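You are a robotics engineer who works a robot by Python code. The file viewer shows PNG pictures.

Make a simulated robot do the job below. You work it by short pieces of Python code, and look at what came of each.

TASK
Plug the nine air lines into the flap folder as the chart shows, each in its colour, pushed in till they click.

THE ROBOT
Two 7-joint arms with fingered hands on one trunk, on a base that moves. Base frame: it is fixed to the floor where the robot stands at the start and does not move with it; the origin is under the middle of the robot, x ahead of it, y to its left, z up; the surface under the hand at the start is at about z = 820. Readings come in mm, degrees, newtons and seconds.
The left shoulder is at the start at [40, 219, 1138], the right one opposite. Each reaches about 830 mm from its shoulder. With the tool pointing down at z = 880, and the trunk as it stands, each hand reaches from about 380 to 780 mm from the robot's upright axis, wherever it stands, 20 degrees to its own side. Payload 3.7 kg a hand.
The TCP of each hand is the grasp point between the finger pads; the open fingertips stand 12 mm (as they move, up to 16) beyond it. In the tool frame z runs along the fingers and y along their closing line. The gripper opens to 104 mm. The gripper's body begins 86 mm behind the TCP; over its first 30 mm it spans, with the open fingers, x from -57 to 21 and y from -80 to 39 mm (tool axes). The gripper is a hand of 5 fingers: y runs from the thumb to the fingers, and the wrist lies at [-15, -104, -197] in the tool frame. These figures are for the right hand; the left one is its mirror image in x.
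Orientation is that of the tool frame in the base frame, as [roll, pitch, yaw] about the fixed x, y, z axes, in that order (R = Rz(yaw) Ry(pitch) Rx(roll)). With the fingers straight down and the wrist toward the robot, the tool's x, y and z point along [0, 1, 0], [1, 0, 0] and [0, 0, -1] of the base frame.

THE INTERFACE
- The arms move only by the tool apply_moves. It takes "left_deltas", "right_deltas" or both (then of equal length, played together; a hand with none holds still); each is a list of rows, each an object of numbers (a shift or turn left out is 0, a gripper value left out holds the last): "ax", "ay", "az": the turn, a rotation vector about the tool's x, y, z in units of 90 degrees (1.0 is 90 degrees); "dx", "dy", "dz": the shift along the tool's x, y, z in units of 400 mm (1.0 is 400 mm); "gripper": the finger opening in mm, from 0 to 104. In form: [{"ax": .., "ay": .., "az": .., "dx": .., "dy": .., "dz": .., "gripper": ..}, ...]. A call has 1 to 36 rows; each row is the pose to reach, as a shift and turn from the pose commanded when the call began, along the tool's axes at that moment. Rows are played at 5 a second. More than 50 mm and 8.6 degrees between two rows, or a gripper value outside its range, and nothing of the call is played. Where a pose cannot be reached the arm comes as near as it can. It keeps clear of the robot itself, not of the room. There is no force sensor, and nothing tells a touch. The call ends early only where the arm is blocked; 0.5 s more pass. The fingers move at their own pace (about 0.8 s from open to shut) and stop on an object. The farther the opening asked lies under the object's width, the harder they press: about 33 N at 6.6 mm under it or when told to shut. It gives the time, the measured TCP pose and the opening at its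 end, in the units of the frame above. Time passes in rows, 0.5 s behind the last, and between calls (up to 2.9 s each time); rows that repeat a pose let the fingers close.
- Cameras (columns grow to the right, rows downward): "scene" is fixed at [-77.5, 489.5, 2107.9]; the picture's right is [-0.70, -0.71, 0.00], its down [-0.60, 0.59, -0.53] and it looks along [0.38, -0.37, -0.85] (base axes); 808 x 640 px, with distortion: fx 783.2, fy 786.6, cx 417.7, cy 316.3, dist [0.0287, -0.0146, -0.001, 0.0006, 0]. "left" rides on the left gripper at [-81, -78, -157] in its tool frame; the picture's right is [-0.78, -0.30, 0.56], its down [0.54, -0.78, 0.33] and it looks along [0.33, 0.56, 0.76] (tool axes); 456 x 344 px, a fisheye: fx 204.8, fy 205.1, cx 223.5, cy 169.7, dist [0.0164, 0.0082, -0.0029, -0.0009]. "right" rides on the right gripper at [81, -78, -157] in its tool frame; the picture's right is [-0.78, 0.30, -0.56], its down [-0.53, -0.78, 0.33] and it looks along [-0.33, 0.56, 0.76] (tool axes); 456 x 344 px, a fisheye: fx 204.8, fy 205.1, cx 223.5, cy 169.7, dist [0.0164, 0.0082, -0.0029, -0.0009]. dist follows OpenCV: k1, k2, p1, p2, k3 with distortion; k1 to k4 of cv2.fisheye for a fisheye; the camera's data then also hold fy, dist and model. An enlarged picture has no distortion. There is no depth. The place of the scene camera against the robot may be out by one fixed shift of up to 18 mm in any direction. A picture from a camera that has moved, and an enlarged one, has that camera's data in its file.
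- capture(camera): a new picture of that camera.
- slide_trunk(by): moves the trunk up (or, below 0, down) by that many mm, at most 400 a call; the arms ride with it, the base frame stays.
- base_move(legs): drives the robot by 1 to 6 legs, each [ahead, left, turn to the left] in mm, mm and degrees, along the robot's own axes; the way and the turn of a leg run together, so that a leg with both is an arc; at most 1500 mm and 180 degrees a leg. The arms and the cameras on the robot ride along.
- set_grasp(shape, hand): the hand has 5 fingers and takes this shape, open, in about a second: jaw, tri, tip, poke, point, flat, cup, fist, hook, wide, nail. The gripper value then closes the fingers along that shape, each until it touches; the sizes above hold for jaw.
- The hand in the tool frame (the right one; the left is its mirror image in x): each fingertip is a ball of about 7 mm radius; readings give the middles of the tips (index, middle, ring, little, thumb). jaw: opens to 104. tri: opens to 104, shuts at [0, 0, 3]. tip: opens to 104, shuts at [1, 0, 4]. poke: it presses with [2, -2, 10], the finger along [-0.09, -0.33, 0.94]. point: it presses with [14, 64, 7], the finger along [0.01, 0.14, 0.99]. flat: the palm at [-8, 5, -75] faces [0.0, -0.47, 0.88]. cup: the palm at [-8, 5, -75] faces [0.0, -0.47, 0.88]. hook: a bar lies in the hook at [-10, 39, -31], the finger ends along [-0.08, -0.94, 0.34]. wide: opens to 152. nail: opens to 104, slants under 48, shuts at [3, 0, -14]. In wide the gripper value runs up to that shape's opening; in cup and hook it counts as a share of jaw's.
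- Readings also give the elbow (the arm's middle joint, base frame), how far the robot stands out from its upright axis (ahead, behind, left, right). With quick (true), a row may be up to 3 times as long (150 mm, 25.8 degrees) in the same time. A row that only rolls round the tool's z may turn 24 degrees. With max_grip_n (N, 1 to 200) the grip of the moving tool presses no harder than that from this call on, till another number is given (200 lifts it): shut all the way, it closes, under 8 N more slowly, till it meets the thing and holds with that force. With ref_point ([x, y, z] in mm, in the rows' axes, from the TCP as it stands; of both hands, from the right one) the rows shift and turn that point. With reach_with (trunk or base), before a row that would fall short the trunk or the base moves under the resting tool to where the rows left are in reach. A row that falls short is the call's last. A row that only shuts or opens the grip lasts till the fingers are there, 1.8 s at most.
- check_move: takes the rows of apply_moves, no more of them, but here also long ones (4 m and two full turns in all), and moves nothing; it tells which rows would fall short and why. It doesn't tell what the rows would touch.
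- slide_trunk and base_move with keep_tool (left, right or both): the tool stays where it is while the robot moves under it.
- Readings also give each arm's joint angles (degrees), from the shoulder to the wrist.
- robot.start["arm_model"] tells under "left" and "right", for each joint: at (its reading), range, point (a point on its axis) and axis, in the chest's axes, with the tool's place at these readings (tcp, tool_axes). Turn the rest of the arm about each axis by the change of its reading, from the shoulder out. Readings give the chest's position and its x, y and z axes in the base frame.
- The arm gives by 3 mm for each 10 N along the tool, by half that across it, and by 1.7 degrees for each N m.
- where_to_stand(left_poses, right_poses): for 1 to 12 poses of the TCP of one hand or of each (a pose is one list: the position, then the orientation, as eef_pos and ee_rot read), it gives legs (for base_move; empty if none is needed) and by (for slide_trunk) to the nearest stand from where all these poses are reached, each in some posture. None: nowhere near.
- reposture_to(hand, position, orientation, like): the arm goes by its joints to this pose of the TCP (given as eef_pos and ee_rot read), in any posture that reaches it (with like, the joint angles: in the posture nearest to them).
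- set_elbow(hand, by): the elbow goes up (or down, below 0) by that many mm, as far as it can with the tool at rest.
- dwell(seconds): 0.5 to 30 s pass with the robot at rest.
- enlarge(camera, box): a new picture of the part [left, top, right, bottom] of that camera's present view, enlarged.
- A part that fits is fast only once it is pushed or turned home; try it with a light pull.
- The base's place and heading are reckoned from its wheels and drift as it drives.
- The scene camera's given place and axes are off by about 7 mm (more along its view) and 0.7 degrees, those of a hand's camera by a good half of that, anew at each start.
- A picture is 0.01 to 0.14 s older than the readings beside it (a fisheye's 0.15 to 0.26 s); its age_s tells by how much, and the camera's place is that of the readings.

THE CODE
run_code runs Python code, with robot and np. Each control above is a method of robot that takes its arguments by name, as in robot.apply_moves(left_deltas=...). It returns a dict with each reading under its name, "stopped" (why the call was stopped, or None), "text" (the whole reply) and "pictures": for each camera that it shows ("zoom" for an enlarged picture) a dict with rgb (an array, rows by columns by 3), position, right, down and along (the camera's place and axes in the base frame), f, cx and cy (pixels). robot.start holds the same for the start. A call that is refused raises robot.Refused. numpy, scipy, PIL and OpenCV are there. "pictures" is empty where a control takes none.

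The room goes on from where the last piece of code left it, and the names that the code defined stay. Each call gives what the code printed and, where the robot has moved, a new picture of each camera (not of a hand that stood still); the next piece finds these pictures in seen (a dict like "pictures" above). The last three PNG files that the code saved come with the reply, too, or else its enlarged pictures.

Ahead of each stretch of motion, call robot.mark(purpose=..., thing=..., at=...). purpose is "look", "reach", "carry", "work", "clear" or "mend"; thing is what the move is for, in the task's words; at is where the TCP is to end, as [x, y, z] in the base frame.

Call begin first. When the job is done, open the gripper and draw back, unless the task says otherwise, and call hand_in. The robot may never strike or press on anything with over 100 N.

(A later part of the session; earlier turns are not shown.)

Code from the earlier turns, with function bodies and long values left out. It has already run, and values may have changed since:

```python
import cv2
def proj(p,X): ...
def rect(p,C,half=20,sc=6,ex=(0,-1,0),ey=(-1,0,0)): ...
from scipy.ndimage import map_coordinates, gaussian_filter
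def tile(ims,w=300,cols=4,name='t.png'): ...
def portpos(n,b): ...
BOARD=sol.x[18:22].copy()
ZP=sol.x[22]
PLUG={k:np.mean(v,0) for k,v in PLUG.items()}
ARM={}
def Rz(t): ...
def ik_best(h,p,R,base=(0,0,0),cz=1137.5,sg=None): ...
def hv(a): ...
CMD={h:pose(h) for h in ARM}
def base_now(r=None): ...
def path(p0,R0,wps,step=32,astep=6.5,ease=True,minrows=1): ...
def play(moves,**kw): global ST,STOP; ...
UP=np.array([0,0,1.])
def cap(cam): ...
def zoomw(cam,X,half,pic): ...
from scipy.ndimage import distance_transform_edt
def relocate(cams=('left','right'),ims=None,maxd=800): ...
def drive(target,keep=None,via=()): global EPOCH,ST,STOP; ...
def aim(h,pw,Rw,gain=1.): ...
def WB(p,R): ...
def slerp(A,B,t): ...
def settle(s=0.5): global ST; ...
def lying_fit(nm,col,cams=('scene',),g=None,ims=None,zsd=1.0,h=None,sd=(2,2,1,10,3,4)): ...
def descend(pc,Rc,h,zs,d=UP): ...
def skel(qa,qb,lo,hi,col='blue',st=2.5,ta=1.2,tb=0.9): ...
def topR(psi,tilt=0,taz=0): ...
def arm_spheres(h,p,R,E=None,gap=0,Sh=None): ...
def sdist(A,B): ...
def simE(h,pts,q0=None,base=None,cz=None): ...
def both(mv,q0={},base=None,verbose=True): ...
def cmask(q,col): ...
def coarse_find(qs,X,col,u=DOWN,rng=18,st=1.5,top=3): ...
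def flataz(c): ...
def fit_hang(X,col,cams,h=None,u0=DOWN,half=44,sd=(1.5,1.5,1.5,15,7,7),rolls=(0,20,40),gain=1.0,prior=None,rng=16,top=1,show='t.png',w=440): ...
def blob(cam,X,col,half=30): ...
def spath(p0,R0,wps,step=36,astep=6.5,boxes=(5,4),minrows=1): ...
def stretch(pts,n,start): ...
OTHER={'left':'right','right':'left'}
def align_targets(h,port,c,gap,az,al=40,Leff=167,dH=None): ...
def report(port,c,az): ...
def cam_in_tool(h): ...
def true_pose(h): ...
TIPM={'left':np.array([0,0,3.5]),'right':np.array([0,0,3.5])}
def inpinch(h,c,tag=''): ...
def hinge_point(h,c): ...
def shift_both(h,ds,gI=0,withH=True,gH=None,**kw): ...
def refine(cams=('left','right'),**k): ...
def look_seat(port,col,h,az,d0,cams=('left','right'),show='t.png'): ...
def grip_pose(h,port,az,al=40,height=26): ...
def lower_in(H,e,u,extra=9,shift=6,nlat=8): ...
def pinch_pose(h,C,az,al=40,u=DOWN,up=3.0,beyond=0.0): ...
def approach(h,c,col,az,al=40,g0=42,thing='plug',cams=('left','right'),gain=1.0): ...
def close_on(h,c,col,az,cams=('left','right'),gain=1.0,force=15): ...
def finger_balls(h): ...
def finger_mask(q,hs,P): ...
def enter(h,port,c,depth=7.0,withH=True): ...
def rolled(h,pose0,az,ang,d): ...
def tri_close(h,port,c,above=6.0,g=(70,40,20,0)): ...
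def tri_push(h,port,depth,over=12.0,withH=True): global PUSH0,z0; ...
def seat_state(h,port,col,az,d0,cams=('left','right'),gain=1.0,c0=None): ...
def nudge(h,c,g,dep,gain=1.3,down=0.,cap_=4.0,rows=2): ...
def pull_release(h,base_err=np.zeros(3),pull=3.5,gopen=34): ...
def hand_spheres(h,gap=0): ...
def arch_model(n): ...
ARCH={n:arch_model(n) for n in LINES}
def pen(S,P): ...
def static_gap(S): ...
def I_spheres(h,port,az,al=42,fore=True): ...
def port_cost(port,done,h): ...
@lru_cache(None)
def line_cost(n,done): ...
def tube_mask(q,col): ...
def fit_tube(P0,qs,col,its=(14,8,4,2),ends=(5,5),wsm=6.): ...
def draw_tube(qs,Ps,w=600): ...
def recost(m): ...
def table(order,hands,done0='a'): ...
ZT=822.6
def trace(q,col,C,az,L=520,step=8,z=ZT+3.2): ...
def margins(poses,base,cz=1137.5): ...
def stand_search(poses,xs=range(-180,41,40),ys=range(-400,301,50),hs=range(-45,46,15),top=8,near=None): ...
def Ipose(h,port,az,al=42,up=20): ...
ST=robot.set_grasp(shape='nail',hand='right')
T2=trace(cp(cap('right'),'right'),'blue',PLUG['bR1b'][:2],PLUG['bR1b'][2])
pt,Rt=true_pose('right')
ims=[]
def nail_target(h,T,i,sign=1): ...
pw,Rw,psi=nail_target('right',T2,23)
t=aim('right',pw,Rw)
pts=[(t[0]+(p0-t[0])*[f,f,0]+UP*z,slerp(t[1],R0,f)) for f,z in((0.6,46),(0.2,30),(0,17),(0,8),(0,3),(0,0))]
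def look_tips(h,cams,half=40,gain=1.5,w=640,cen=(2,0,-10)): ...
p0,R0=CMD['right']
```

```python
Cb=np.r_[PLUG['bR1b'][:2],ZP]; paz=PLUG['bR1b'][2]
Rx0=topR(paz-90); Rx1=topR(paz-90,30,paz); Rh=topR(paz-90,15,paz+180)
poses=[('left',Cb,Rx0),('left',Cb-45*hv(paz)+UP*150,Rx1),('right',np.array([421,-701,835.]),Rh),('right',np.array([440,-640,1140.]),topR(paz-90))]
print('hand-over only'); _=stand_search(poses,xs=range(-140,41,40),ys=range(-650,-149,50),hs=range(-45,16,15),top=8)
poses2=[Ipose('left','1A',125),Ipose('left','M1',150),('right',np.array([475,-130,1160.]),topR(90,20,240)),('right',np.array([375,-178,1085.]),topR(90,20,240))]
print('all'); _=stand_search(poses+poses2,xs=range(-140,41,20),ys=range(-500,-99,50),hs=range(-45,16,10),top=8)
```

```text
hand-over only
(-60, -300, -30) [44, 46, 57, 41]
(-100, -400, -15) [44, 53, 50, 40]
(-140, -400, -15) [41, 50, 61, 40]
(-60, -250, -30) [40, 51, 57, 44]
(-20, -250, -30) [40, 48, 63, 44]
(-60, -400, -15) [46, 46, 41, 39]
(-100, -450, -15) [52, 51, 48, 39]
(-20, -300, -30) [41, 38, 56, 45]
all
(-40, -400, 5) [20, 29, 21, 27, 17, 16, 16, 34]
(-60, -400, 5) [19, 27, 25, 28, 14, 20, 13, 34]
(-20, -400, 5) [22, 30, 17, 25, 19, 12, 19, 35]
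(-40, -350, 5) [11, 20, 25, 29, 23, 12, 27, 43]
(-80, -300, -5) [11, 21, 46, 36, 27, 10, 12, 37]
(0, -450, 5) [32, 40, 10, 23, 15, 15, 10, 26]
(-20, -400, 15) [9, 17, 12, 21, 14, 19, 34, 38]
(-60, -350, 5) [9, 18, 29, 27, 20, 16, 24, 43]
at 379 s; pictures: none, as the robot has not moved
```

```python
import inspect
from PIL import Image
for c in ('scene','left','right'):
    p=cap(c); Image.fromarray(p['rgb']).resize((p['rgb'].shape[1]*3//2,p['rgb'].shape[0]*3//2),Image.LANCZOS).save(c+'.png')
print(PLUG)
```

```text
{'bR1a': array([ 533.66852904, -515.92458672,   71.48024495]), 'bR1b': array([ 493.90358661, -502.22224095,   71.37685487]), 'bR2a': array([ 624.66717151, -523.41028159,   95.97066887]), 'bR2b': array([ 582.98498155, -527.42853522,   96.07848192]), 'kRa': array([ 792.91225867, -408.68918194,   83.03411712]), 'kRb': array([ 751.23966391, -403.8402073 ,   83.15066624]), 'reda': array([ 208.63565309, -496.9712885 ,  177.26735587]), 'redb': array([ 206.13286828, -538.70588395,  177.31058483]), 'bLBa': array([ 255.8,  256.3, -121.1]), 'bLBb': array([383.8, 262.8, 142.5]), 'kCa': array([457.23633332, 343.28148014,  54.84741284]), 'kCb': array([423.06903659, 367.62526785,  54.6325658 ]), 'kAa': array([584.08882861, 313.22519033, 187.50229931]), 'kAb': array([578.6751336 , 354.87279541, 187.66164187]), 'kBa': array([750.47885046, 203.19812356,  -9.63746363]), 'kBb': array([740.29910637, 171.20248632, -25.8367278 ]), 'bLAa': array([440.64177342, 260.97227045, 172.12353332]), 'bLAb': array([435.81661869, 181.44454081, 181.75      ])}
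at 379 s; pictures: scene.png, left.png, right.png
```

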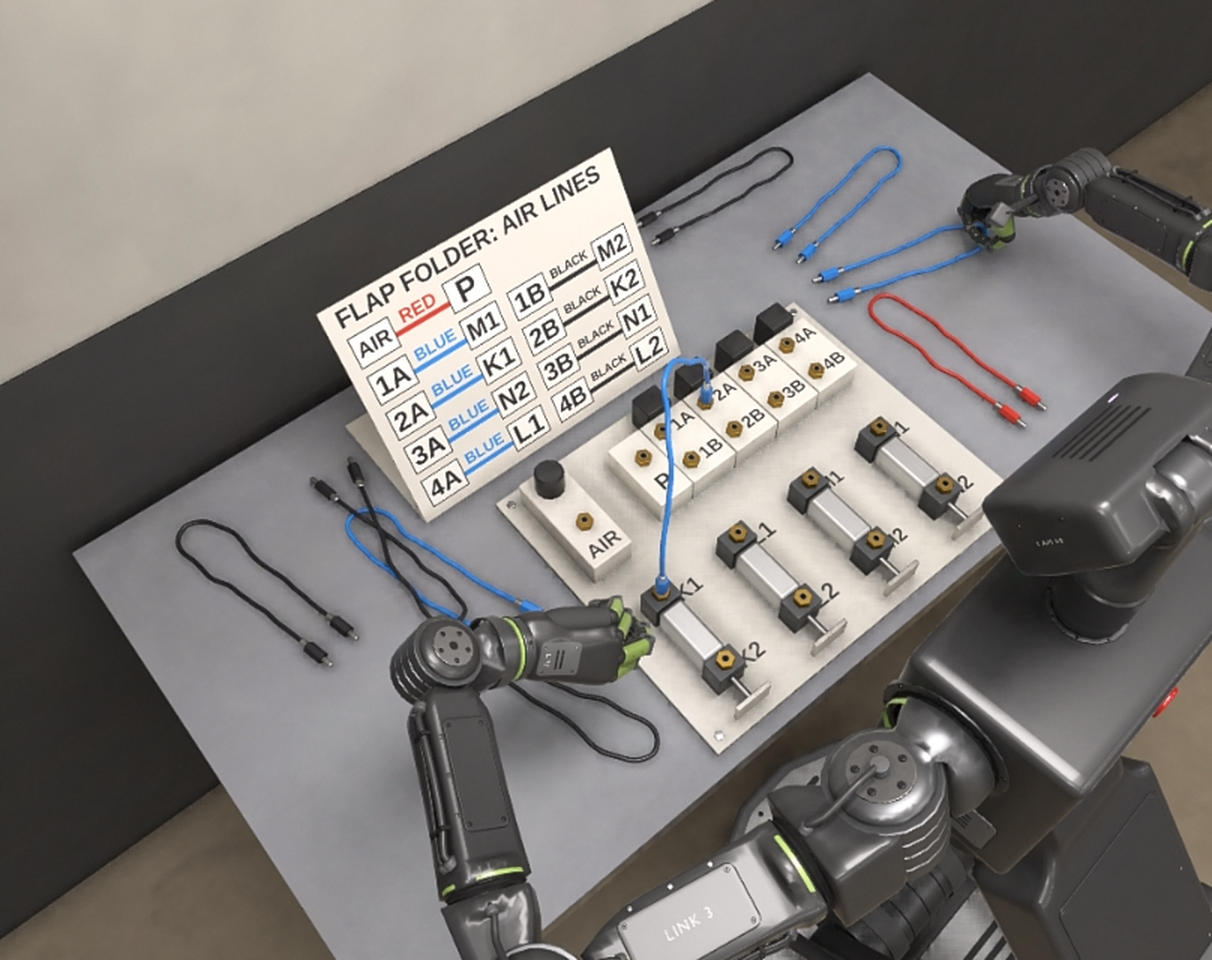

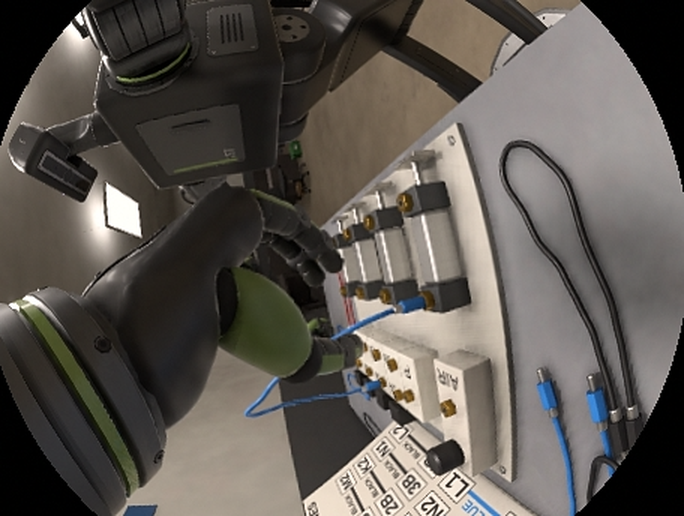

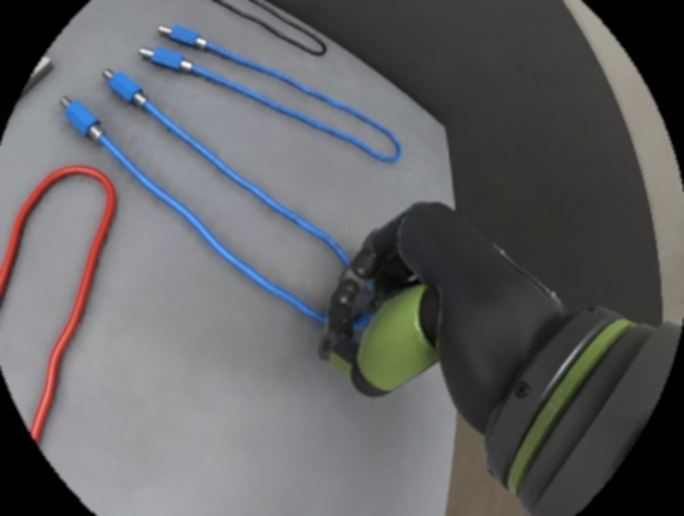

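```python
table('efhgcbdi','lllrlrrl')
def handover_poses(X,v,P185,lift=150,toward=45,tX=30,tH=15,inside=20):
    """X: hand that pinches the plug; v: plug (x,y,az)"""
    H=OTHER[X]; P=hv(v[2]); psi=v[2]-90
    R0=topR(psi); C=np.array([v[0],v[1],ZP]); p0=C-R0@TIPM[X]
    R1=topR(psi,tX,v[2]); C1=C+UP*lift-P*toward; p1=C1-R1@TIPM[X]
    RH=topR(psi,tH,v[2]+180); T=C1-P*150-UP*110; pH=T+RH[:,2]*inside
    return (p0,R0),(p1,R1),(pH,RH)
a,b,c=handover_poses('left',PLUG['bR1b'],None)
Hins=lambda port,psi,dz=275,off=0:('right',portpos(port,BOARD)+UP*dz+off*hv(psi+90),topR(psi))
for base in [(-60,-300,-30),(-60,-400,-15),(-40,-400,5),(-40,-350,0),(-20,-350,-10),(-20,-300,-10),(0,-300,-15)]:
    print(base,np.round(margins([('left',)+a,('left',)+b,('right',)+c,('right',c[0]+UP*290,topR(-19)),Ipose('left','1A',100),Ipose('left','1A',125),Ipose('left','M1',150),Hins('1A',75,275,30),Hins('1A',100,275,30),Hins('M1',75,160,-80),Hins('M1',100,160,-80)],base)))
```

```text
e 1A left hang 0.0 80:0 90:0 100:0 110:0 120:0 130:0 140:0 150:0 160:17 170:4 180:2 190:0 200:1 210:23
e M1 left hang 0.0 80:2 90:5 100:3 110:2 120:0 130:0 140:0 150:0 160:0 170:0 180:0 190:0 200:0 210:0
f 1B left hang 2.2 80:0 90:0 100:0 110:0 120:0 130:0 140:11 150:44 160:1 170:0 180:0 190:0 200:0 210:0
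f M2 left hang 0.0 80:0 90:0 100:0 110:0 120:0 130:0 140:0 150:0 160:0 170:0 180:0 190:0 200:0 210:0
h 3B left hang 0.0 80:18 90:4 100:4 110:5 120:4 130:3 140:3 150:2 160:1 170:4 180:4 190:5 200:1 210:0
h N1 left hang 0.0 80:6 90:6 100:5 110:4 120:1 130:3 140:3 150:2 160:0 170:0 180:0 190:0 200:0 210:0
g 3A right hang 0.0 150:35 160:9 170:31 180:6 190:2 200:4 210:6 220:13 230:12 240:17 250:6 260:0 270:0 280:0
g N2 right hang 0.0 150:0 160:0 170:0 180:0 190:0 200:0 210:0 220:0 230:0 240:0 250:0 260:0 270:0 280:0
c 4A left hang 0.0 80:10 90:13 100:25 110:104 120:69 130:35 140:24 150:42 160:58 170:3 180:0 190:6 200:9 210:4
c L1 left hang 0.0 80:0 90:2 100:3 110:1 120:0 130:0 140:0 150:0 160:0 170:0 180:0 190:0 200:0 210:0
b 2B right hang 0.0 150:5 160:11 170:3 180:7 190:7 200:34 210:2 220:23 230:45 240:54 250:25 260:22 270:44 280:45
b K2 right hang 0.0 150:0 160:0 170:0 180:0 190:0 200:0 210:0 220:0 230:0 240:0 250:2 260:2 270:2 280:4
d 4B right hang 0.0 150:15 160:0 170:1 180:0 190:0 200:0 210:0 220:0 230:0 240:0 250:0 260:0 270:0 280:0
d L2 right hang 0.0 150:0 160:0 170:0 180:0 190:0 200:0 210:0 220:0 230:0 240:1 250:3 260:2 270:5 280:9
i AIR left hang 0.0 80:0 90:0 100:0 110:0 120:0 130:0 140:0 150:0 160:0 170:0 180:0 190:1 200:1 210:2
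i P left hang 0.0 80:0 90:0 100:0 110:0 120:0 130:0 140:0 150:4 160:33 170:45 180:13 190:9 200:12 210:19
(-60, -300, -30) [ 44.  46.  55.  45.  11.  32.  -6. -99. -99.   4. -16.]
(-60, -400, -15) [ 46.  46.  41.  38.   2.  19.   8. -99. -99.   6. -14.]
(-40, -400, 5) [ 20.  29.  21.  28. -99.  17.  16. -99. -99.  33.  23.]
(-40, -350, 0) [ 18.  27.  28.  29.  -1.  25.   8.   1. -99.  35.  26.]
(-20, -350, -10) [ 32.  41.  31.  35.   7.  28.  -1. -99. -99.  24.  14.]
(-20, -300, -10) [ 22.  32.  37.  35.  12.  34.  -4.   2. -99.  33.  23.]
(0, -300, -15) [ 29.  39.  37.  38.  16.  35. -10.  -2. -99.  28.  18.]
at 379 s; pictures: none, as the robot has not moved
```

```python
def rel_now(pw,Rw,stand):
    """the pose, in the present base frame, that will be (pw,Rw) in the world once the robot is at stand"""
    b=np.array(ST['robot x, y, heading']); Rs=Rz(np.radians(stand[2])); Rb=Rz(np.radians(b[2]))
    return np.r_[b[:2],0]+Rb@Rs.T@(pw-np.r_[stand[0],stand[1],0]),Rb@Rs.T@Rw
STAND=(-60,-330,-25)
v=PLUG['bR1b']; (p0,R0),(p1,R1),(pH,RH)=handover_poses('left',v,None,lift=180,toward=55)
print(np.round(margins([('left',p0,R0),('left',p1,R1),('right',pH,RH),('left',p0+UP*250,R0),('right',pH+UP*290,topR(-19))],STAND)))
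tl=rel_now(p0+UP*250,R0,STAND); print(tl[0])
wait=(np.r_[pH[:2]-hv(v[2])[:2]*35,985],RH); print(wait[0])
pl=path(*CMD['left'],[(np.array([380,150,1075.]),slerp(CMD['left'][1],tl[1],0.45)),tl])
pr=path(*CMD['right'],[WB(*wait)])
q=both({'left':pl,'right':pr})
for p,R in pl[::2]:
    S=arm_spheres('left',p,R,None,104); print(p.round(),round(pen(S,ARCH['a']).max()),round(static_gap(S)))
# during the drive
b0=base_now()[0]
for t in np.linspace(0,1,6):
    b=b0+(np.array(STAND)-b0)*t; Rb=Rz(np.radians(b[2]-b0[2])); p=np.r_[b[:2],0]+Rb@(tl[0]-np.r_[b0[:2],0]); R=Rb@tl[1]
    m,Q,E=ik_best('left',p,R,b,sg=-1); S=arm_spheres('left',p,R,E,104); m2,Q2,E2=ik_best('right',*wait,b,sg=-1)
    print(b.round(),p.round(),round(m),round(m2),'arch',round(pen(S,ARCH['a']).max()),'static',round(static_gap(S)),'arms',round(sdist(S,arm_spheres('right',*wait,E2,104))[0]))
```

```text
[45. 47. 55. 40. 42.]
[ 518.43020799    5.65906408 1083.56249148]
[ 418.91450894 -724.75037472  985.        ]
left 27 rows; min margin 18 end 26 jump 13 q [104, 23, -84, 86, 68, -89, 68] elbow [ 270.  255. 1215.]
right 7 rows; min margin 44 end 44 jump 9 q [64, 82, -50, 56, 98, -65, -6] elbow [  52. -605. 1125.]
  arms gap 535 at row 26 spheres [25, 25] end 535
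[ 311.  151. 1006.] -115 221
[ 321.  151. 1024.] -111 230
[ 332.  151. 1040.] -108 239
[ 345.  151. 1055.] -105 247
[ 358.  151. 1066.] -106 244
[ 373.  150. 1073.] -110 233
[ 388.  149. 1076.] -117 220
[ 405.  140. 1078.] -119 208
[ 422.  126. 1080.] -122 196
[ 442.  105. 1081.] -127 186
[ 462.   81. 1082.] -114 178
[ 484.   53. 1083.] -88 174
[ 506.   22. 1084.] -63 164
[ 518.    6. 1084.] -53 149
[-56. -78.   1.] [ 518.    6. 1084.] 40 45 arch -53 static 149 arms 534
[ -57. -128.   -4.] [ 523.  -97. 1084.] 40 57 arch -10 static 134 arms 441
[ -58. -179.  -10.] [ 523. -199. 1084.] 40 58 arch -55 static 124 arms 348
[ -59. -229.  -15.] [ 518. -301. 1084.] 40 59 arch -135 static 126 arms 257
[ -59. -280.  -20.] [ 508. -403. 1084.] 40 57 arch -127 static 188 arms 168
[ -60. -330.  -25.] [ 494. -504. 1084.] 40 55 arch -144 static 260 arms 86
at 379 s; pictures: none, as the robot has not moved
```

```python
tl=rel_now(p0+UP*275,R0,STAND)
pl=path(*CMD['left'],[(np.array([380,150,1090.]),slerp(CMD['left'][1],tl[1],0.45)),tl],step=40,astep=8)
pr=path(*CMD['right'],[WB(*wait)],step=20)
robot.mark(purpose='reach',thing='blue air line for 1A-M1',at=p0.tolist())
play({'left':(pl,40),'right':(pr,None)})
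for h in ARM: ST=robot.set_grasp(shape='tip',hand=h)
r=drive(STAND,keep='right')
print(r['text'][:600])
```

```text
t 384.9 stopped None
left [ 517.     3.9 1108.4] err [-1.4 -1.8 -0.2] [-0.   0.1  0. ] gap 40.0 tips [-7.8, 27.2, 4.3] [0.2, -28.5, 3.4] q [105, 23, -80, 84, 68, -92, 65] elbow [268.9, 252.0, 1218.4] cz 1138.9
right [ 420.  -725.8  984.2] err [-0.2 -0.6 -0.8] [0.3 0.1 0.1] gap 0.1 tips [4.1, 2.7, -14.9] [2.1, -6.7, -16.0] q [70, 83, -57, 58, 99, -64, -5] elbow [45.0, -610.8, 1129.0] cz 1138.9
legs [[50.2, -248.7, -25.7]] now [ -59.7 -326.4  -24.6] stopped None t 392.6 [('left', [498.0, -493.0, 1110.0]), ('right', [428.0, -715.0, 984.0])]
time: 392.6
left_eef_pos: [498.0, -492.6, 1110.1]
left_ee_rot: [180.0, 0.0, 72.1]
left_finger_gap: 95.0
left_shape: tip
left_fingertips: [[0.0, 53.9, 4.6], [9.3, -2.7, -46.6], [24.4, -7.7, -55.0], [36.1, -8.2, -61.9], [0.1, -59.3, 2.6]]
left_joint angles: [104.8, 22.9, -79.8, 84.2, 67.7, -92.4, 64.8]
left_elbow: [376.3, -165.9, 1215.8]
right_eef_pos: [427.7, -714.7, 983.7]
right_ee_rot: [-179.7, -15.0, 72.1]
right_finger_gap: 98.5
right_shape: tip
right_fingertips: [[0.1, 59.1, 2.0], [-9.3, -3.8, -47.7], [-24.3, -7.1, -56.1], [-37.2, -8.0, -61.6], [-0.6, -59.2, 1.7]]
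right_joint angles: [81.0,
at 393 s; pictures: scene, right, left
```

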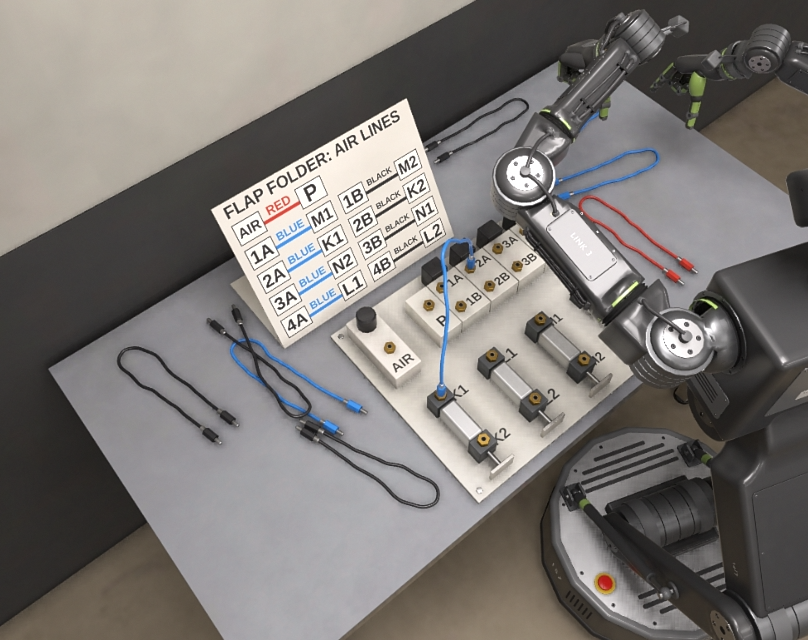

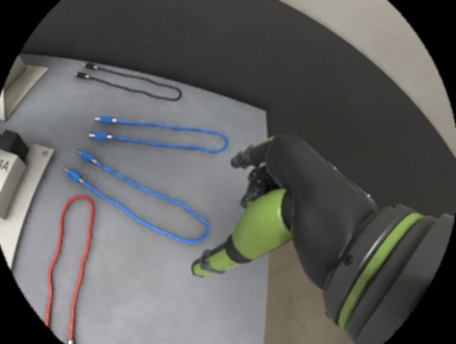

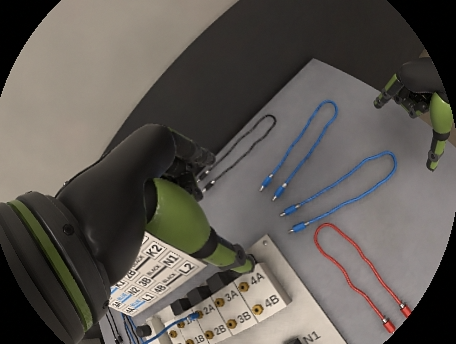

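```python
ob=relocate(); print([(o['cam'],o['port']) for o in ob])
ims=[]
c=lying_fit('bR1b','blue',('left','right'),ims=ims,zsd=3); c2=lying_fit('bR1a','blue',('left','right'),ims=ims,zsd=3)
tile(ims,400,4)
```

```text
drift [-2.31 -4.35 -0.18] n [('left', 6), ('right', 0)] rms 0.23
drift [-2.25 -4.4  -0.17] n [('left', 6), ('right', 0)] rms 0.24
[('left', 'P'), ('left', '2B'), ('left', '3A'), ('left', '3B'), ('left', '4A'), ('left', '4B')]
bR1b ('left', 'right') [ 494.7 -503.1   68.1] z 825.4 pitch 0.2 roll -5 score 0.82 next [ 0. -0. -0.]
bR1a ('left', 'right') [ 533.4 -515.9   71.2] z 830.1 pitch 1.5 roll 6 score 0.82 next [-0.  0.  0.]
at 401 s; pictures: t.png
```

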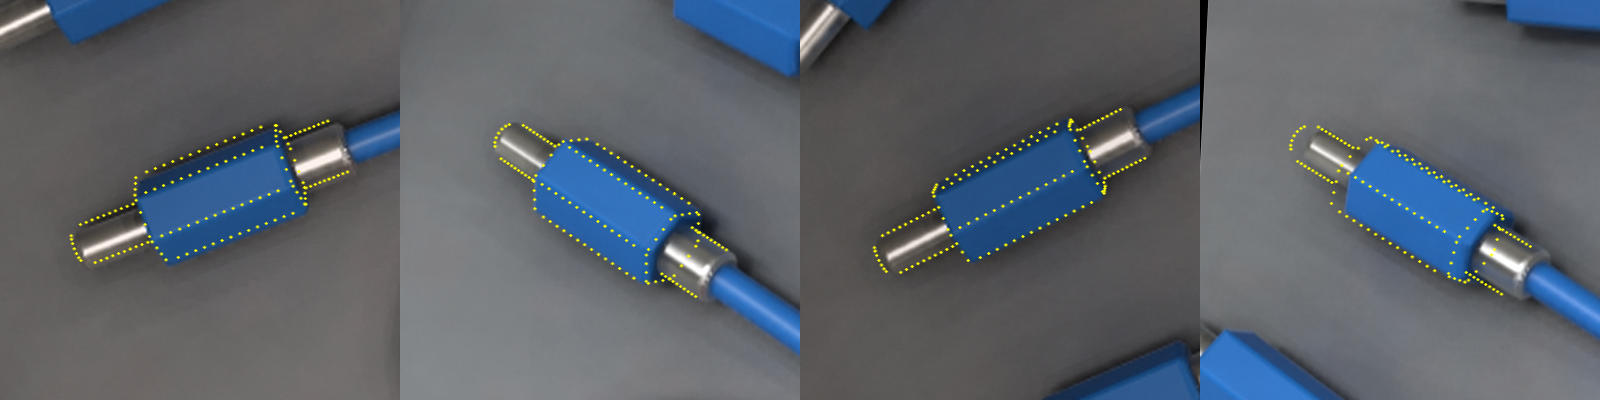

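```python
PLUG['bR1b']=np.array([494.0,-502.3,71.2]); v=PLUG['bR1b']
def top_pinch(X,v,h=0.,psi_off=-90):
    R=topR(v[2]+psi_off); return np.array([v[0],v[1],ZP+h])-R@TIPM[X],R
t=aim('left',*top_pinch('left',v,28)); pts=path(*CMD['left'],[t],step=36); both({'left':pts})
robot.mark(purpose='reach',thing='plug of the blue line',at=t[0].tolist())
n=len(pts); play({'left':(pts,list(np.linspace(80,27,n))),'right':([CMD['right']]*n,list(np.linspace(90,44,n)))}); settle(0.5)
refine(('left',)); ims=[]
c=lying_fit('bR1b','blue',('left',),ims=ims,zsd=0.5,h='left'); c2=lying_fit('bR1b','blue',('right',),ims=ims,zsd=0.5); c3=lying_fit('bR1b','blue',('left','right'),ims=ims,zsd=3,h='left')
print(true_pose('left')[0]+true_pose('left')[1]@TIPM['left']); tile(ims,400,4)
```

```text
left 9 rows; min margin 26 end 40 jump 4 q [79, 25, -90, 90, 44, -75, 77] elbow [ 382. -158. 1084.]
  arms gap 58 at row 3 spheres [25, 25] end 117
t 405.2 stopped None
left [ 496.4 -496.6  861.2] err [-1.2  0.3  0.6] [ 0.1  0.1 -0.2] gap 22.6 tips [-1.5, 17.9, 4.1] [-0.5, -18.9, 3.2] q [81, 25, -92, 90, 46, -74, 78] elbow [382.7, -156.2, 1091.0] cz 1138.7
right [ 427.8 -714.8  983.5] err [ 0.1 -0.1 -0.2] [0. 0. 0.] gap 43.3 tips [-0.4, 28.2, 3.8] [0.1, -30.2, 4.0] q [81, 42, -70, 88, 70, -66, 44] elbow [30.7, -821.4, 1106.4] cz 1138.7
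left pose fix [-0.02  0.32 -0.03 -0.07  0.01  0.06] sd [0.48 0.6  0.57 0.09 0.11 0.08] ports ['3A', '4A'] rms 0.08
bR1b ('left',) [ 492.8 -503.3   68.2] z 829.5 pitch -0.0 roll -0 score 1.11 next [ 0.  0. -0.]
bR1b ('right',) [ 493.1 -505.2   67.9] z 829.5 pitch -0.8 roll 1 score 1.06 next [ 0.  0. -0.]
bR1b ('left', 'right') [ 494.9 -502.9   68.3] z 824.9 pitch 0.6 roll -4 score 0.93 next [-0. -0.  0.]
[ 492.6806392  -502.09919655  858.36508247]
at 406 s; pictures: scene, right, left, t.png
```

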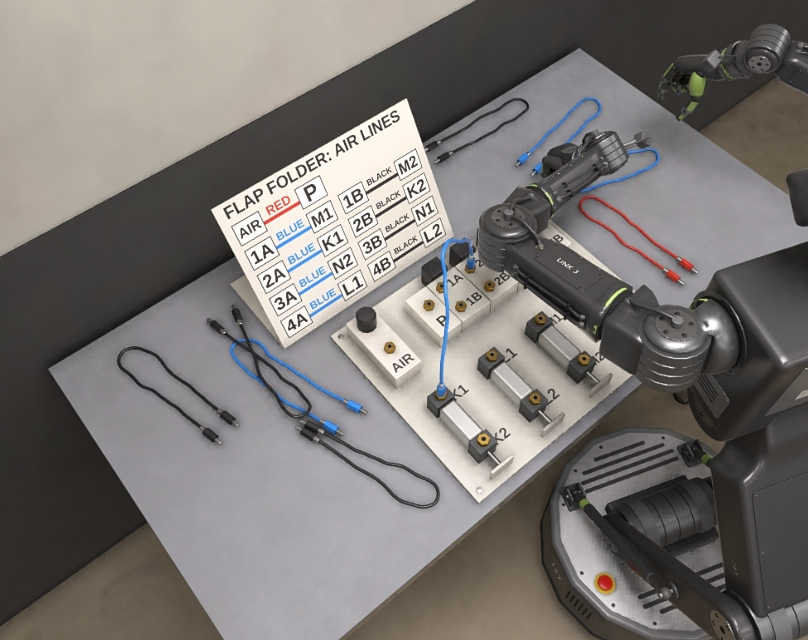

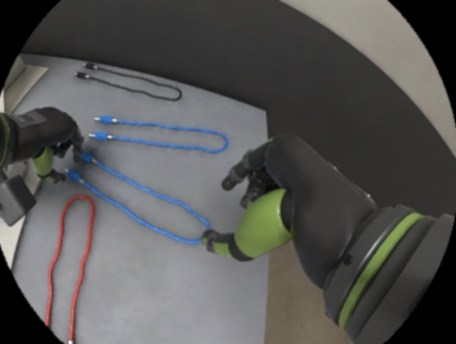

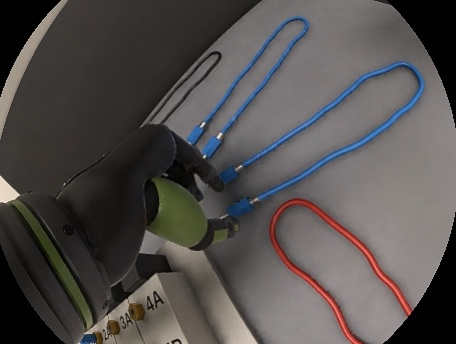

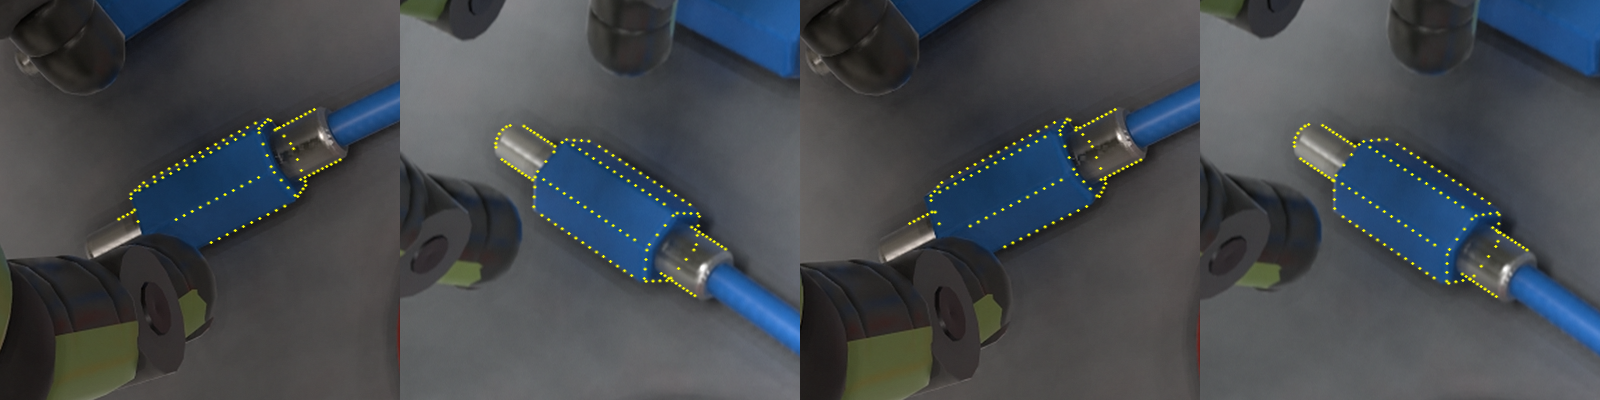

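```python
PLUG['bR1b']=np.array([492.8,-503.3,68.2]); v=PLUG['bR1b']
t=aim('left',*top_pinch('left',v,-0.4)); pts=path(*CMD['left'],[t],step=12)
robot.mark(purpose='reach',thing='plug of the blue line',at=t[0].tolist())
play({'left':(pts+[t,t],[27]*len(pts)+[20,0])},max_grip_n=12); settle(0.5)
ims=[]; refine(('left',)); c=lying_fit('bR1b','blue',('left',),ims=ims,zsd=0.5,h='left'); inpinch('left',c); c2=lying_fit('bR1b','blue',('right',),ims=ims,zsd=0.5,h='left')
print(ST['left_finger_gap'],ST['left_fingertips']); tile(ims,500,2)
```

```text
t 408.1 stopped None
left [ 497.3 -499.3  830.9] err [-0.4 -1.2 -0.5] [-0.2 -0.2  0.1] gap 16.2 tips [-1.4, 12.2, 3.1] [0.1, -11.4, 2.1] q [79, 25, -95, 89, 43, -69, 78] elbow [382.6, -153.6, 1082.8] cz 1136.1
left pose fix [-0.34  0.46  0.02 -0.06  0.02  0.05] sd [0.48 0.64 0.52 0.09 0.12 0.08] ports ['3A', '4A'] rms 0.07
bR1b ('left',) [ 494.4 -504.6   69. ] z 829.5 pitch 2.5 roll 7 score 1.04 next [ 0.1 -0.2  0.1]
 axis beyond the tips 0.2, sideways 1.4, tips behind the centre -0.2, alpha -177.4 beta -0.7 roll -23
bR1b ('right',) [ 494.7 -506.4   66.5] z 829.6 pitch -2.8 roll 3 score 1.04 next [ 0.  0. -0.]
16.2 [[-1.4, 12.2, 3.1], [8.3, -1.9, -59.1], [24.9, -5.5, -65.1], [37.2, -5.8, -70.8], [0.1, -11.4, 2.1]]
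at 409 s; pictures: scene, left, t.png
```

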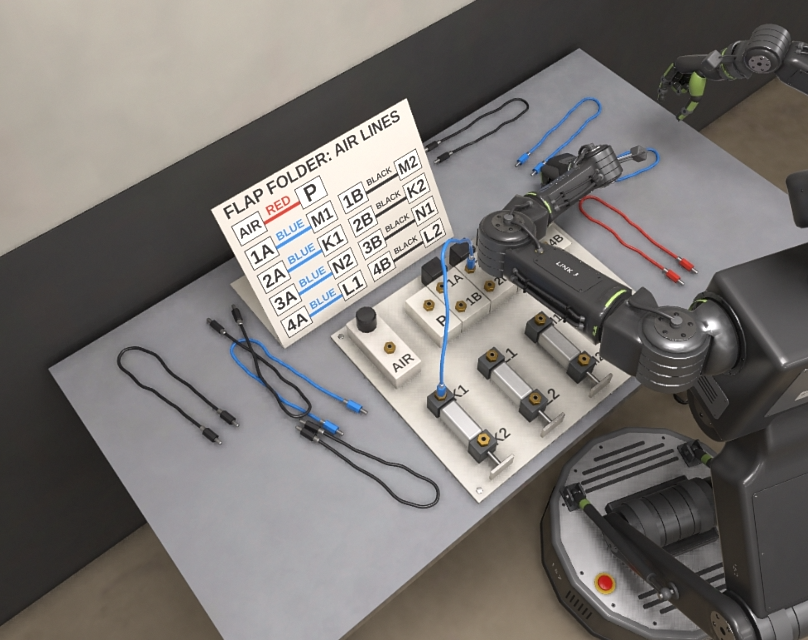

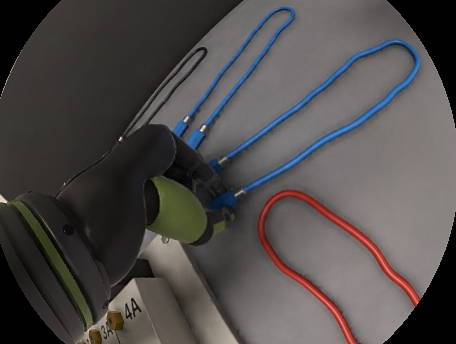

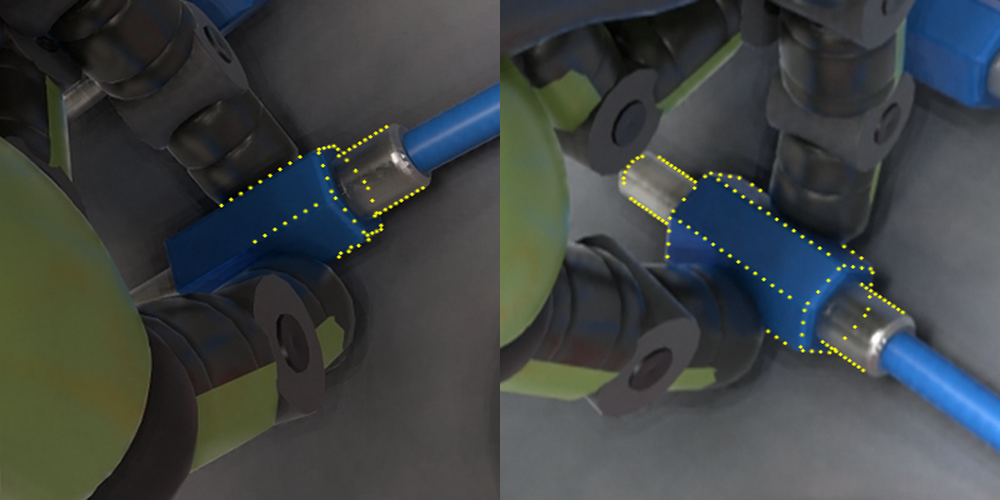

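```python
v=PLUG['bR1b']; (p0,R0),(p1,R1),(pH,RH)=handover_poses('left',v,None,lift=185,toward=55)
t=aim('left',p1,R1); pc,Rc=CMD['left']
pts=path(pc,Rc,[(pc+UP*25,Rc),t],step=20); both({'left':pts})
robot.mark(purpose='carry',thing='blue line: raise its tube for the other hand',at=t[0].tolist())
play({'left':(pts,None)}); settle(0.7)
print(ST['left_finger_gap'],ST['left_fingertips'])
```

```text
left 12 rows; min margin 45 end 51 jump 4 q [96, 33, -90, 93, 70, -53, 80] elbow [ 384. -116. 1165.]
  arms gap 100 at row 6 spheres [25, 25] end 104
t 412.1 stopped None
left [ 477.6 -548.8 1016.4] err [-0.7  0.6  0.2] [ 0.1 -0.1 -0.3] gap 16.2 tips [-1.4, 12.2, 3.1] [0.1, -11.4, 2.1] q [87, 32, -78, 94, 65, -61, 76] elbow [382.4, -119.4, 1124.9] cz 1133.6
16.2 [[-1.4, 12.2, 3.1], [8.3, -1.9, -59.1], [24.8, -5.5, -64.5], [37.2, -5.8, -70.8], [0.1, -11.4, 2.1]]
at 413 s; pictures: scene, left
```

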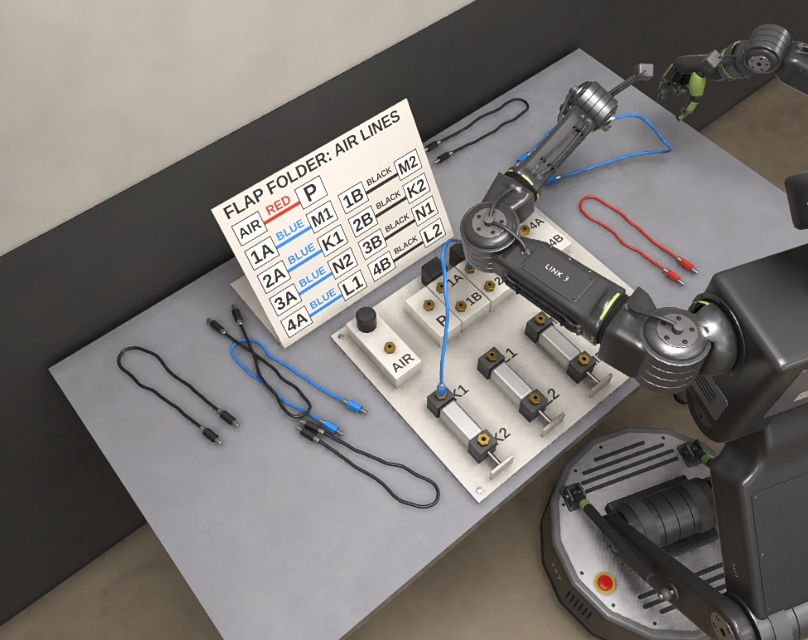

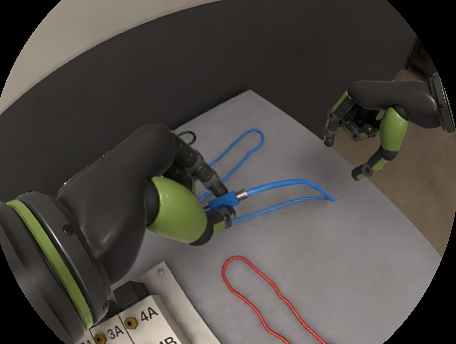

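```python
def tube_cost(q,col,thr=None):
    m=tube_mask(q,col) if thr is None else q['rgb'].astype(int).mean(2)<thr
    return distance_transform_edt(~m)-distance_transform_edt(m)
def march(P0,d0,qs,col,L=300,step=10,beam=150,wc=0.004,cap_=3.0,Ds=None,sig=None):
    """follow a tube in 3D through several pictures, from P0 along d0"""
    Ds=Ds or [tube_cost(q,col) for q in qs]; sig=sig or [2.0]*len(qs)
    ang=[(0,0)]+[(a,b) for a in(6,13,22,34) for b in range(0,360,45 if a<10 else 30)]
    A=np.radians([a for a,b in ang]); B=np.radians([b for a,b in ang])
    Ps=np.array([[P0]],float); ds=np.array([d0/np.linalg.norm(d0)]); cs=np.zeros(1)
    for k in range(int(L/step)):
        e1=np.cross(ds,[0.31,0.9,0.3]); e1/=np.linalg.norm(e1,axis=1)[:,None]; e2=np.cross(ds,e1)
        nd=ds[:,None]*np.cos(A)[None,:,None]+np.sin(A)[None,:,None]*(e1[:,None]*np.cos(B)[None,:,None]+e2[:,None]*np.sin(B)[None,:,None])
        X=(Ps[:,-1][:,None]+step*nd).reshape(-1,3); c=(cs[:,None]+wc*np.degrees(A)[None]**2).ravel()
        for q,D,s in zip(qs,Ds,sig):
            uv=proj(q,X); mm=np.linalg.norm(X-q['position'],axis=1)/q['f']; d=(map_coordinates(D,[uv[:,1],uv[:,0]],order=1,cval=3)*mm+2.5).clip(0)
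            c=c+np.minimum(np.log1p((d/s)**2),cap_)
        c=c+np.maximum(ZT+1-X[:,2],0)**2*0.1
        o=np.argsort(c)[:beam*6]; key=np.round(np.c_[X[o]/2.0,nd.reshape(-1,3)[o]*6]).astype(int); _,iu=np.unique(key,axis=0,return_index=True); o=o[np.sort(iu)][:beam]
        Ps=np.concatenate([Ps[o//len(A)],X[o][:,None]],1); ds=nd.reshape(-1,3)[o]; cs=c[o]
    return Ps[0],cs[0]
def views(X,half,cams=('left','right','scene')):
    return [q for q in (zoomw(c,X,half,cap(c))[1] for c in cams) if q is not None]
refine(('left',)); pt,Rt=true_pose('left')
c,qs,ims=fit_hang(pt+Rt@TIPM['left'],'blue',('left','right'),h='left',u0=Rt[:,0]*0.9+Rt[:,2]*-0.3,rng=0,sd=(1,1,1,15,15,15),show=None); inpinch('left',c)
qs=views(np.array([450,-660,930.]),190)
T,s=march(c[0]-23*c[1],-c[1],qs,'blue',300); print(s); print(T[::2].round())
tile(draw_tube(qs,[T])+ims[:2],520,3)
```

```text
left pose fix [ 0.05  0.46 -0.02  0.02 -0.    0.04] sd [0.55 0.54 0.67 0.08 0.1  0.09] ports ['3A', '4A'] rms 0.05
score 0.990 C [ 476.  -556.8 1012.9] u [ 0.443  0.896 -0.027] flat az 35 tip [ 488.  -532.6 1012.2] coarse 0.00
score 0.982 C [ 475.1 -556.5 1013.7] u [ 0.496  0.862 -0.103] flat az 33 tip [ 488.5 -533.3 1011. ] coarse 0.00
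 axis beyond the tips -1.0, sideways 2.8, tips behind the centre 0.9, alpha -151.9 beta 2.4 roll 30
14.805736215876605
[[ 466. -577. 1014.]
 [ 456. -594. 1009.]
 [ 449. -610.  999.]
 [ 443. -625.  987.]
 [ 437. -639.  974.]
 [ 430. -650.  959.]
 [ 422. -660.  944.]
 [ 414. -671.  929.]
 [ 405. -681.  914.]
 [ 397. -691.  899.]
 [ 391. -703.  884.]
 [ 387. -716.  869.]
 [ 393. -727.  854.]
 [ 406. -730.  839.]
 [ 422. -724.  829.]
 [ 436. -710.  829.]]
at 420 s; pictures: t.png
```

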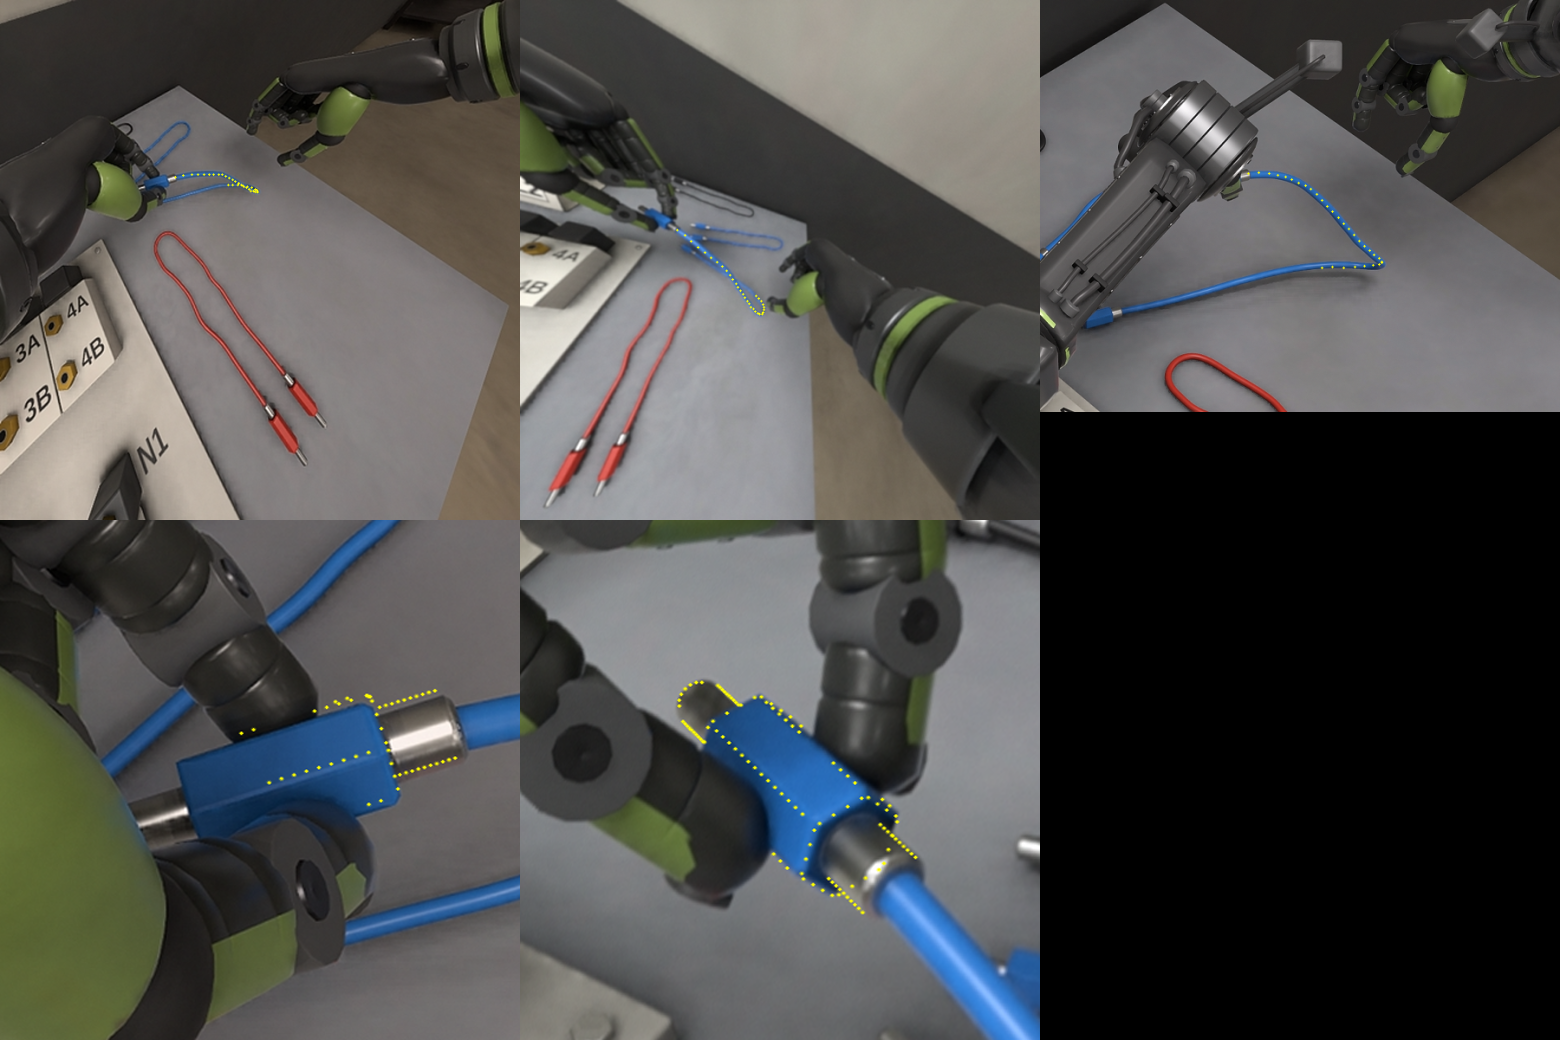

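```python
def cage_pose(H,T,s=195,step=10,rel=34,inside=20):
    k=s/step; i=int(k); X=T[i]+(T[i+1]-T[i])*(k-i); d=T[i-2]-T[i+2]; d/=np.linalg.norm(d); az=np.degrees(np.arctan2(d[1],d[0])); sl=np.degrees(np.arcsin(d[2]))
    R=topR(az-90 if H=='right' else az+90,sl-rel,az+180); print('tube point',X.round(),'az %.0f slope %.0f'%(az,sl))
    return X+R[:,2]*(inside-4),R
pw,Rw=cage_pose('right',T); t=aim('right',pw,Rw)
pts=path(*CMD['right'],[(t[0]-t[1][:,2]*50,t[1]),t],step=22); both({'right':pts})
robot.mark(purpose='reach',thing='tube of the blue line',at=t[0].tolist())
play({'right':(pts,list(np.linspace(44,30,len(pts))))}); settle(0.5)
qs=views(np.array([430,-670,920.]),130); T2,s=march(T[0],T[1]-T[0],qs,'blue',260); pt,Rt=true_pose('right'); print(((T2[15:24]-pt)@Rt).round())
tile(draw_tube(qs,[T2]),520,3)
```

```text
tube point [ 392. -700.  888.] az 60 slope 47
right 8 rows; min margin 43 end 44 jump 6 q [65, 42, -70, 100, 46, -67, 67] elbow [  12. -814. 1037.]
  arms gap 102 at row 7 spheres [6, 24] end 102
t 423.1 stopped None
right [ 396.6 -689.3  873.2] err [-1.   1.   0.5] [ 0.  -0.1  0.1] gap 30.4 tips [0.7, 21.8, 4.6] [-0.7, -23.3, 2.9] q [70, 44, -76, 101, 48, -65, 71] elbow [12.1, -821.3, 1055.1] cz 1130.9
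[[ 36.   1. -39.]
 [ 28.   0. -33.]
 [ 20.  -1. -27.]
 [ 12.  -2. -21.]
 [  4.  -2. -16.]
 [ -4.  -1. -10.]
 [-11.   1.  -3.]
 [-17.   3.   5.]
 [-22.   7.  12.]]
at 424 s; pictures: scene, right, t.png
```

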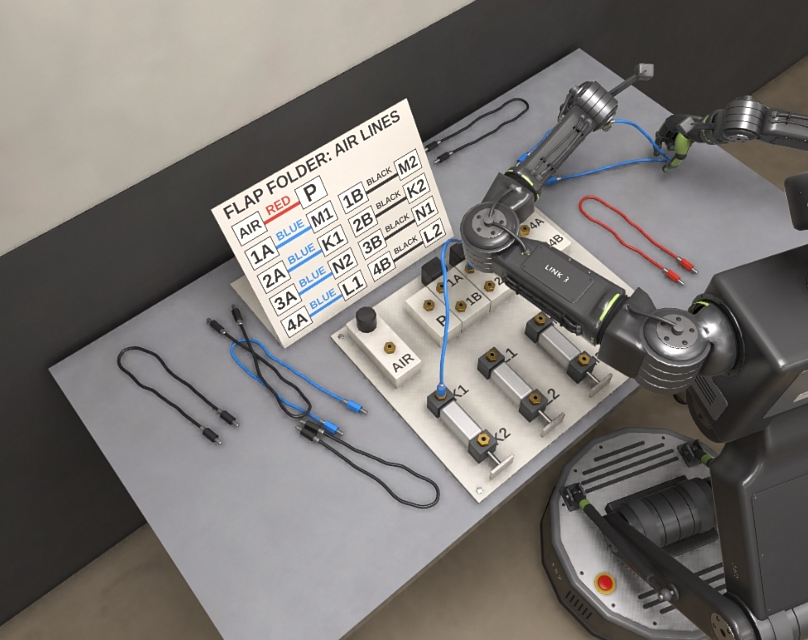

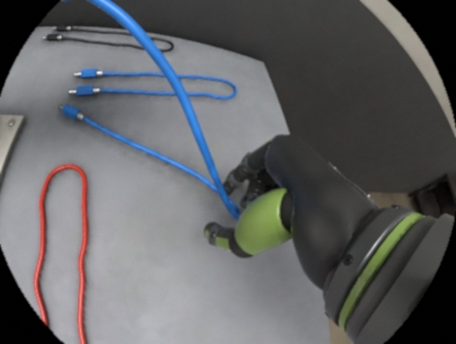

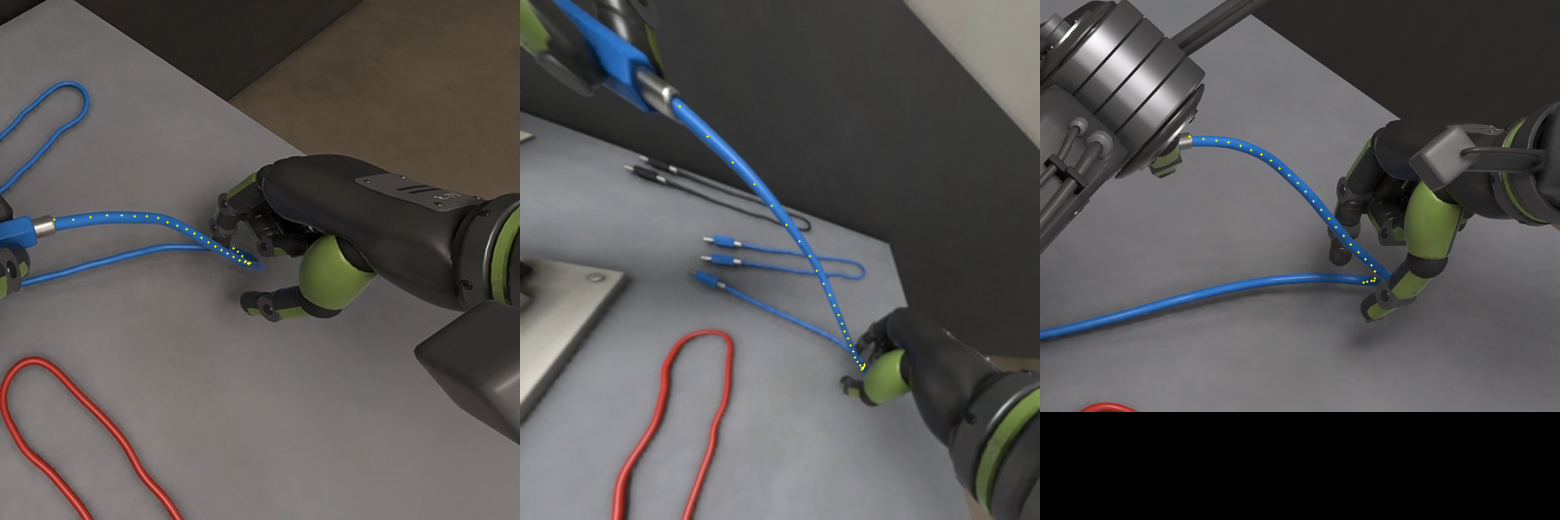

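```python
pc,Rc=CMD['right']; t=(pc+Rc[:,2]*4,Rc)
play({'right':([t,t],[22,0])},max_grip_n=200); settle(0.5)
print(ST['right_finger_gap'],ST['right_fingertips'])
qs=views(np.array([430,-670,920.]),130); T2,s=march(T[0],T[1]-T[0],qs,'blue',260); pt,Rt=true_pose('right'); print(((T2[15:24]-pt)@Rt).round())
look_tips('right',('left','right','scene'),w=520)
```

```text
t 425.4 stopped None
right [ 396.5 -689.   868.6] err [-1.5  0.5 -0.2] [ 0.  -0.1  0.1] gap 0.2 tips [2.2, 3.4, 4.7] [-0.8, -4.0, 2.5] q [70, 44, -77, 101, 47, -65, 71] elbow [12.1, -824.3, 1053.2] cz 1130.9
0.2 [[4.0, -0.9, 3.2], [-8.8, -4.2, -55.0], [-25.0, -7.1, -62.0], [-35.7, -7.1, -67.9], [-5.9, 0.2, -1.1]]
[[ 38.  -7. -41.]
 [ 29.  -7. -37.]
 [ 20.  -6. -32.]
 [ 12.  -4. -27.]
 [  5.  -0. -20.]
 [ -0.   4. -13.]
 [ -4.   9.  -5.]
 [ -5.  13.   4.]
 [ -6.  18.  13.]]
at 429 s; pictures: scene, right, t.png
```

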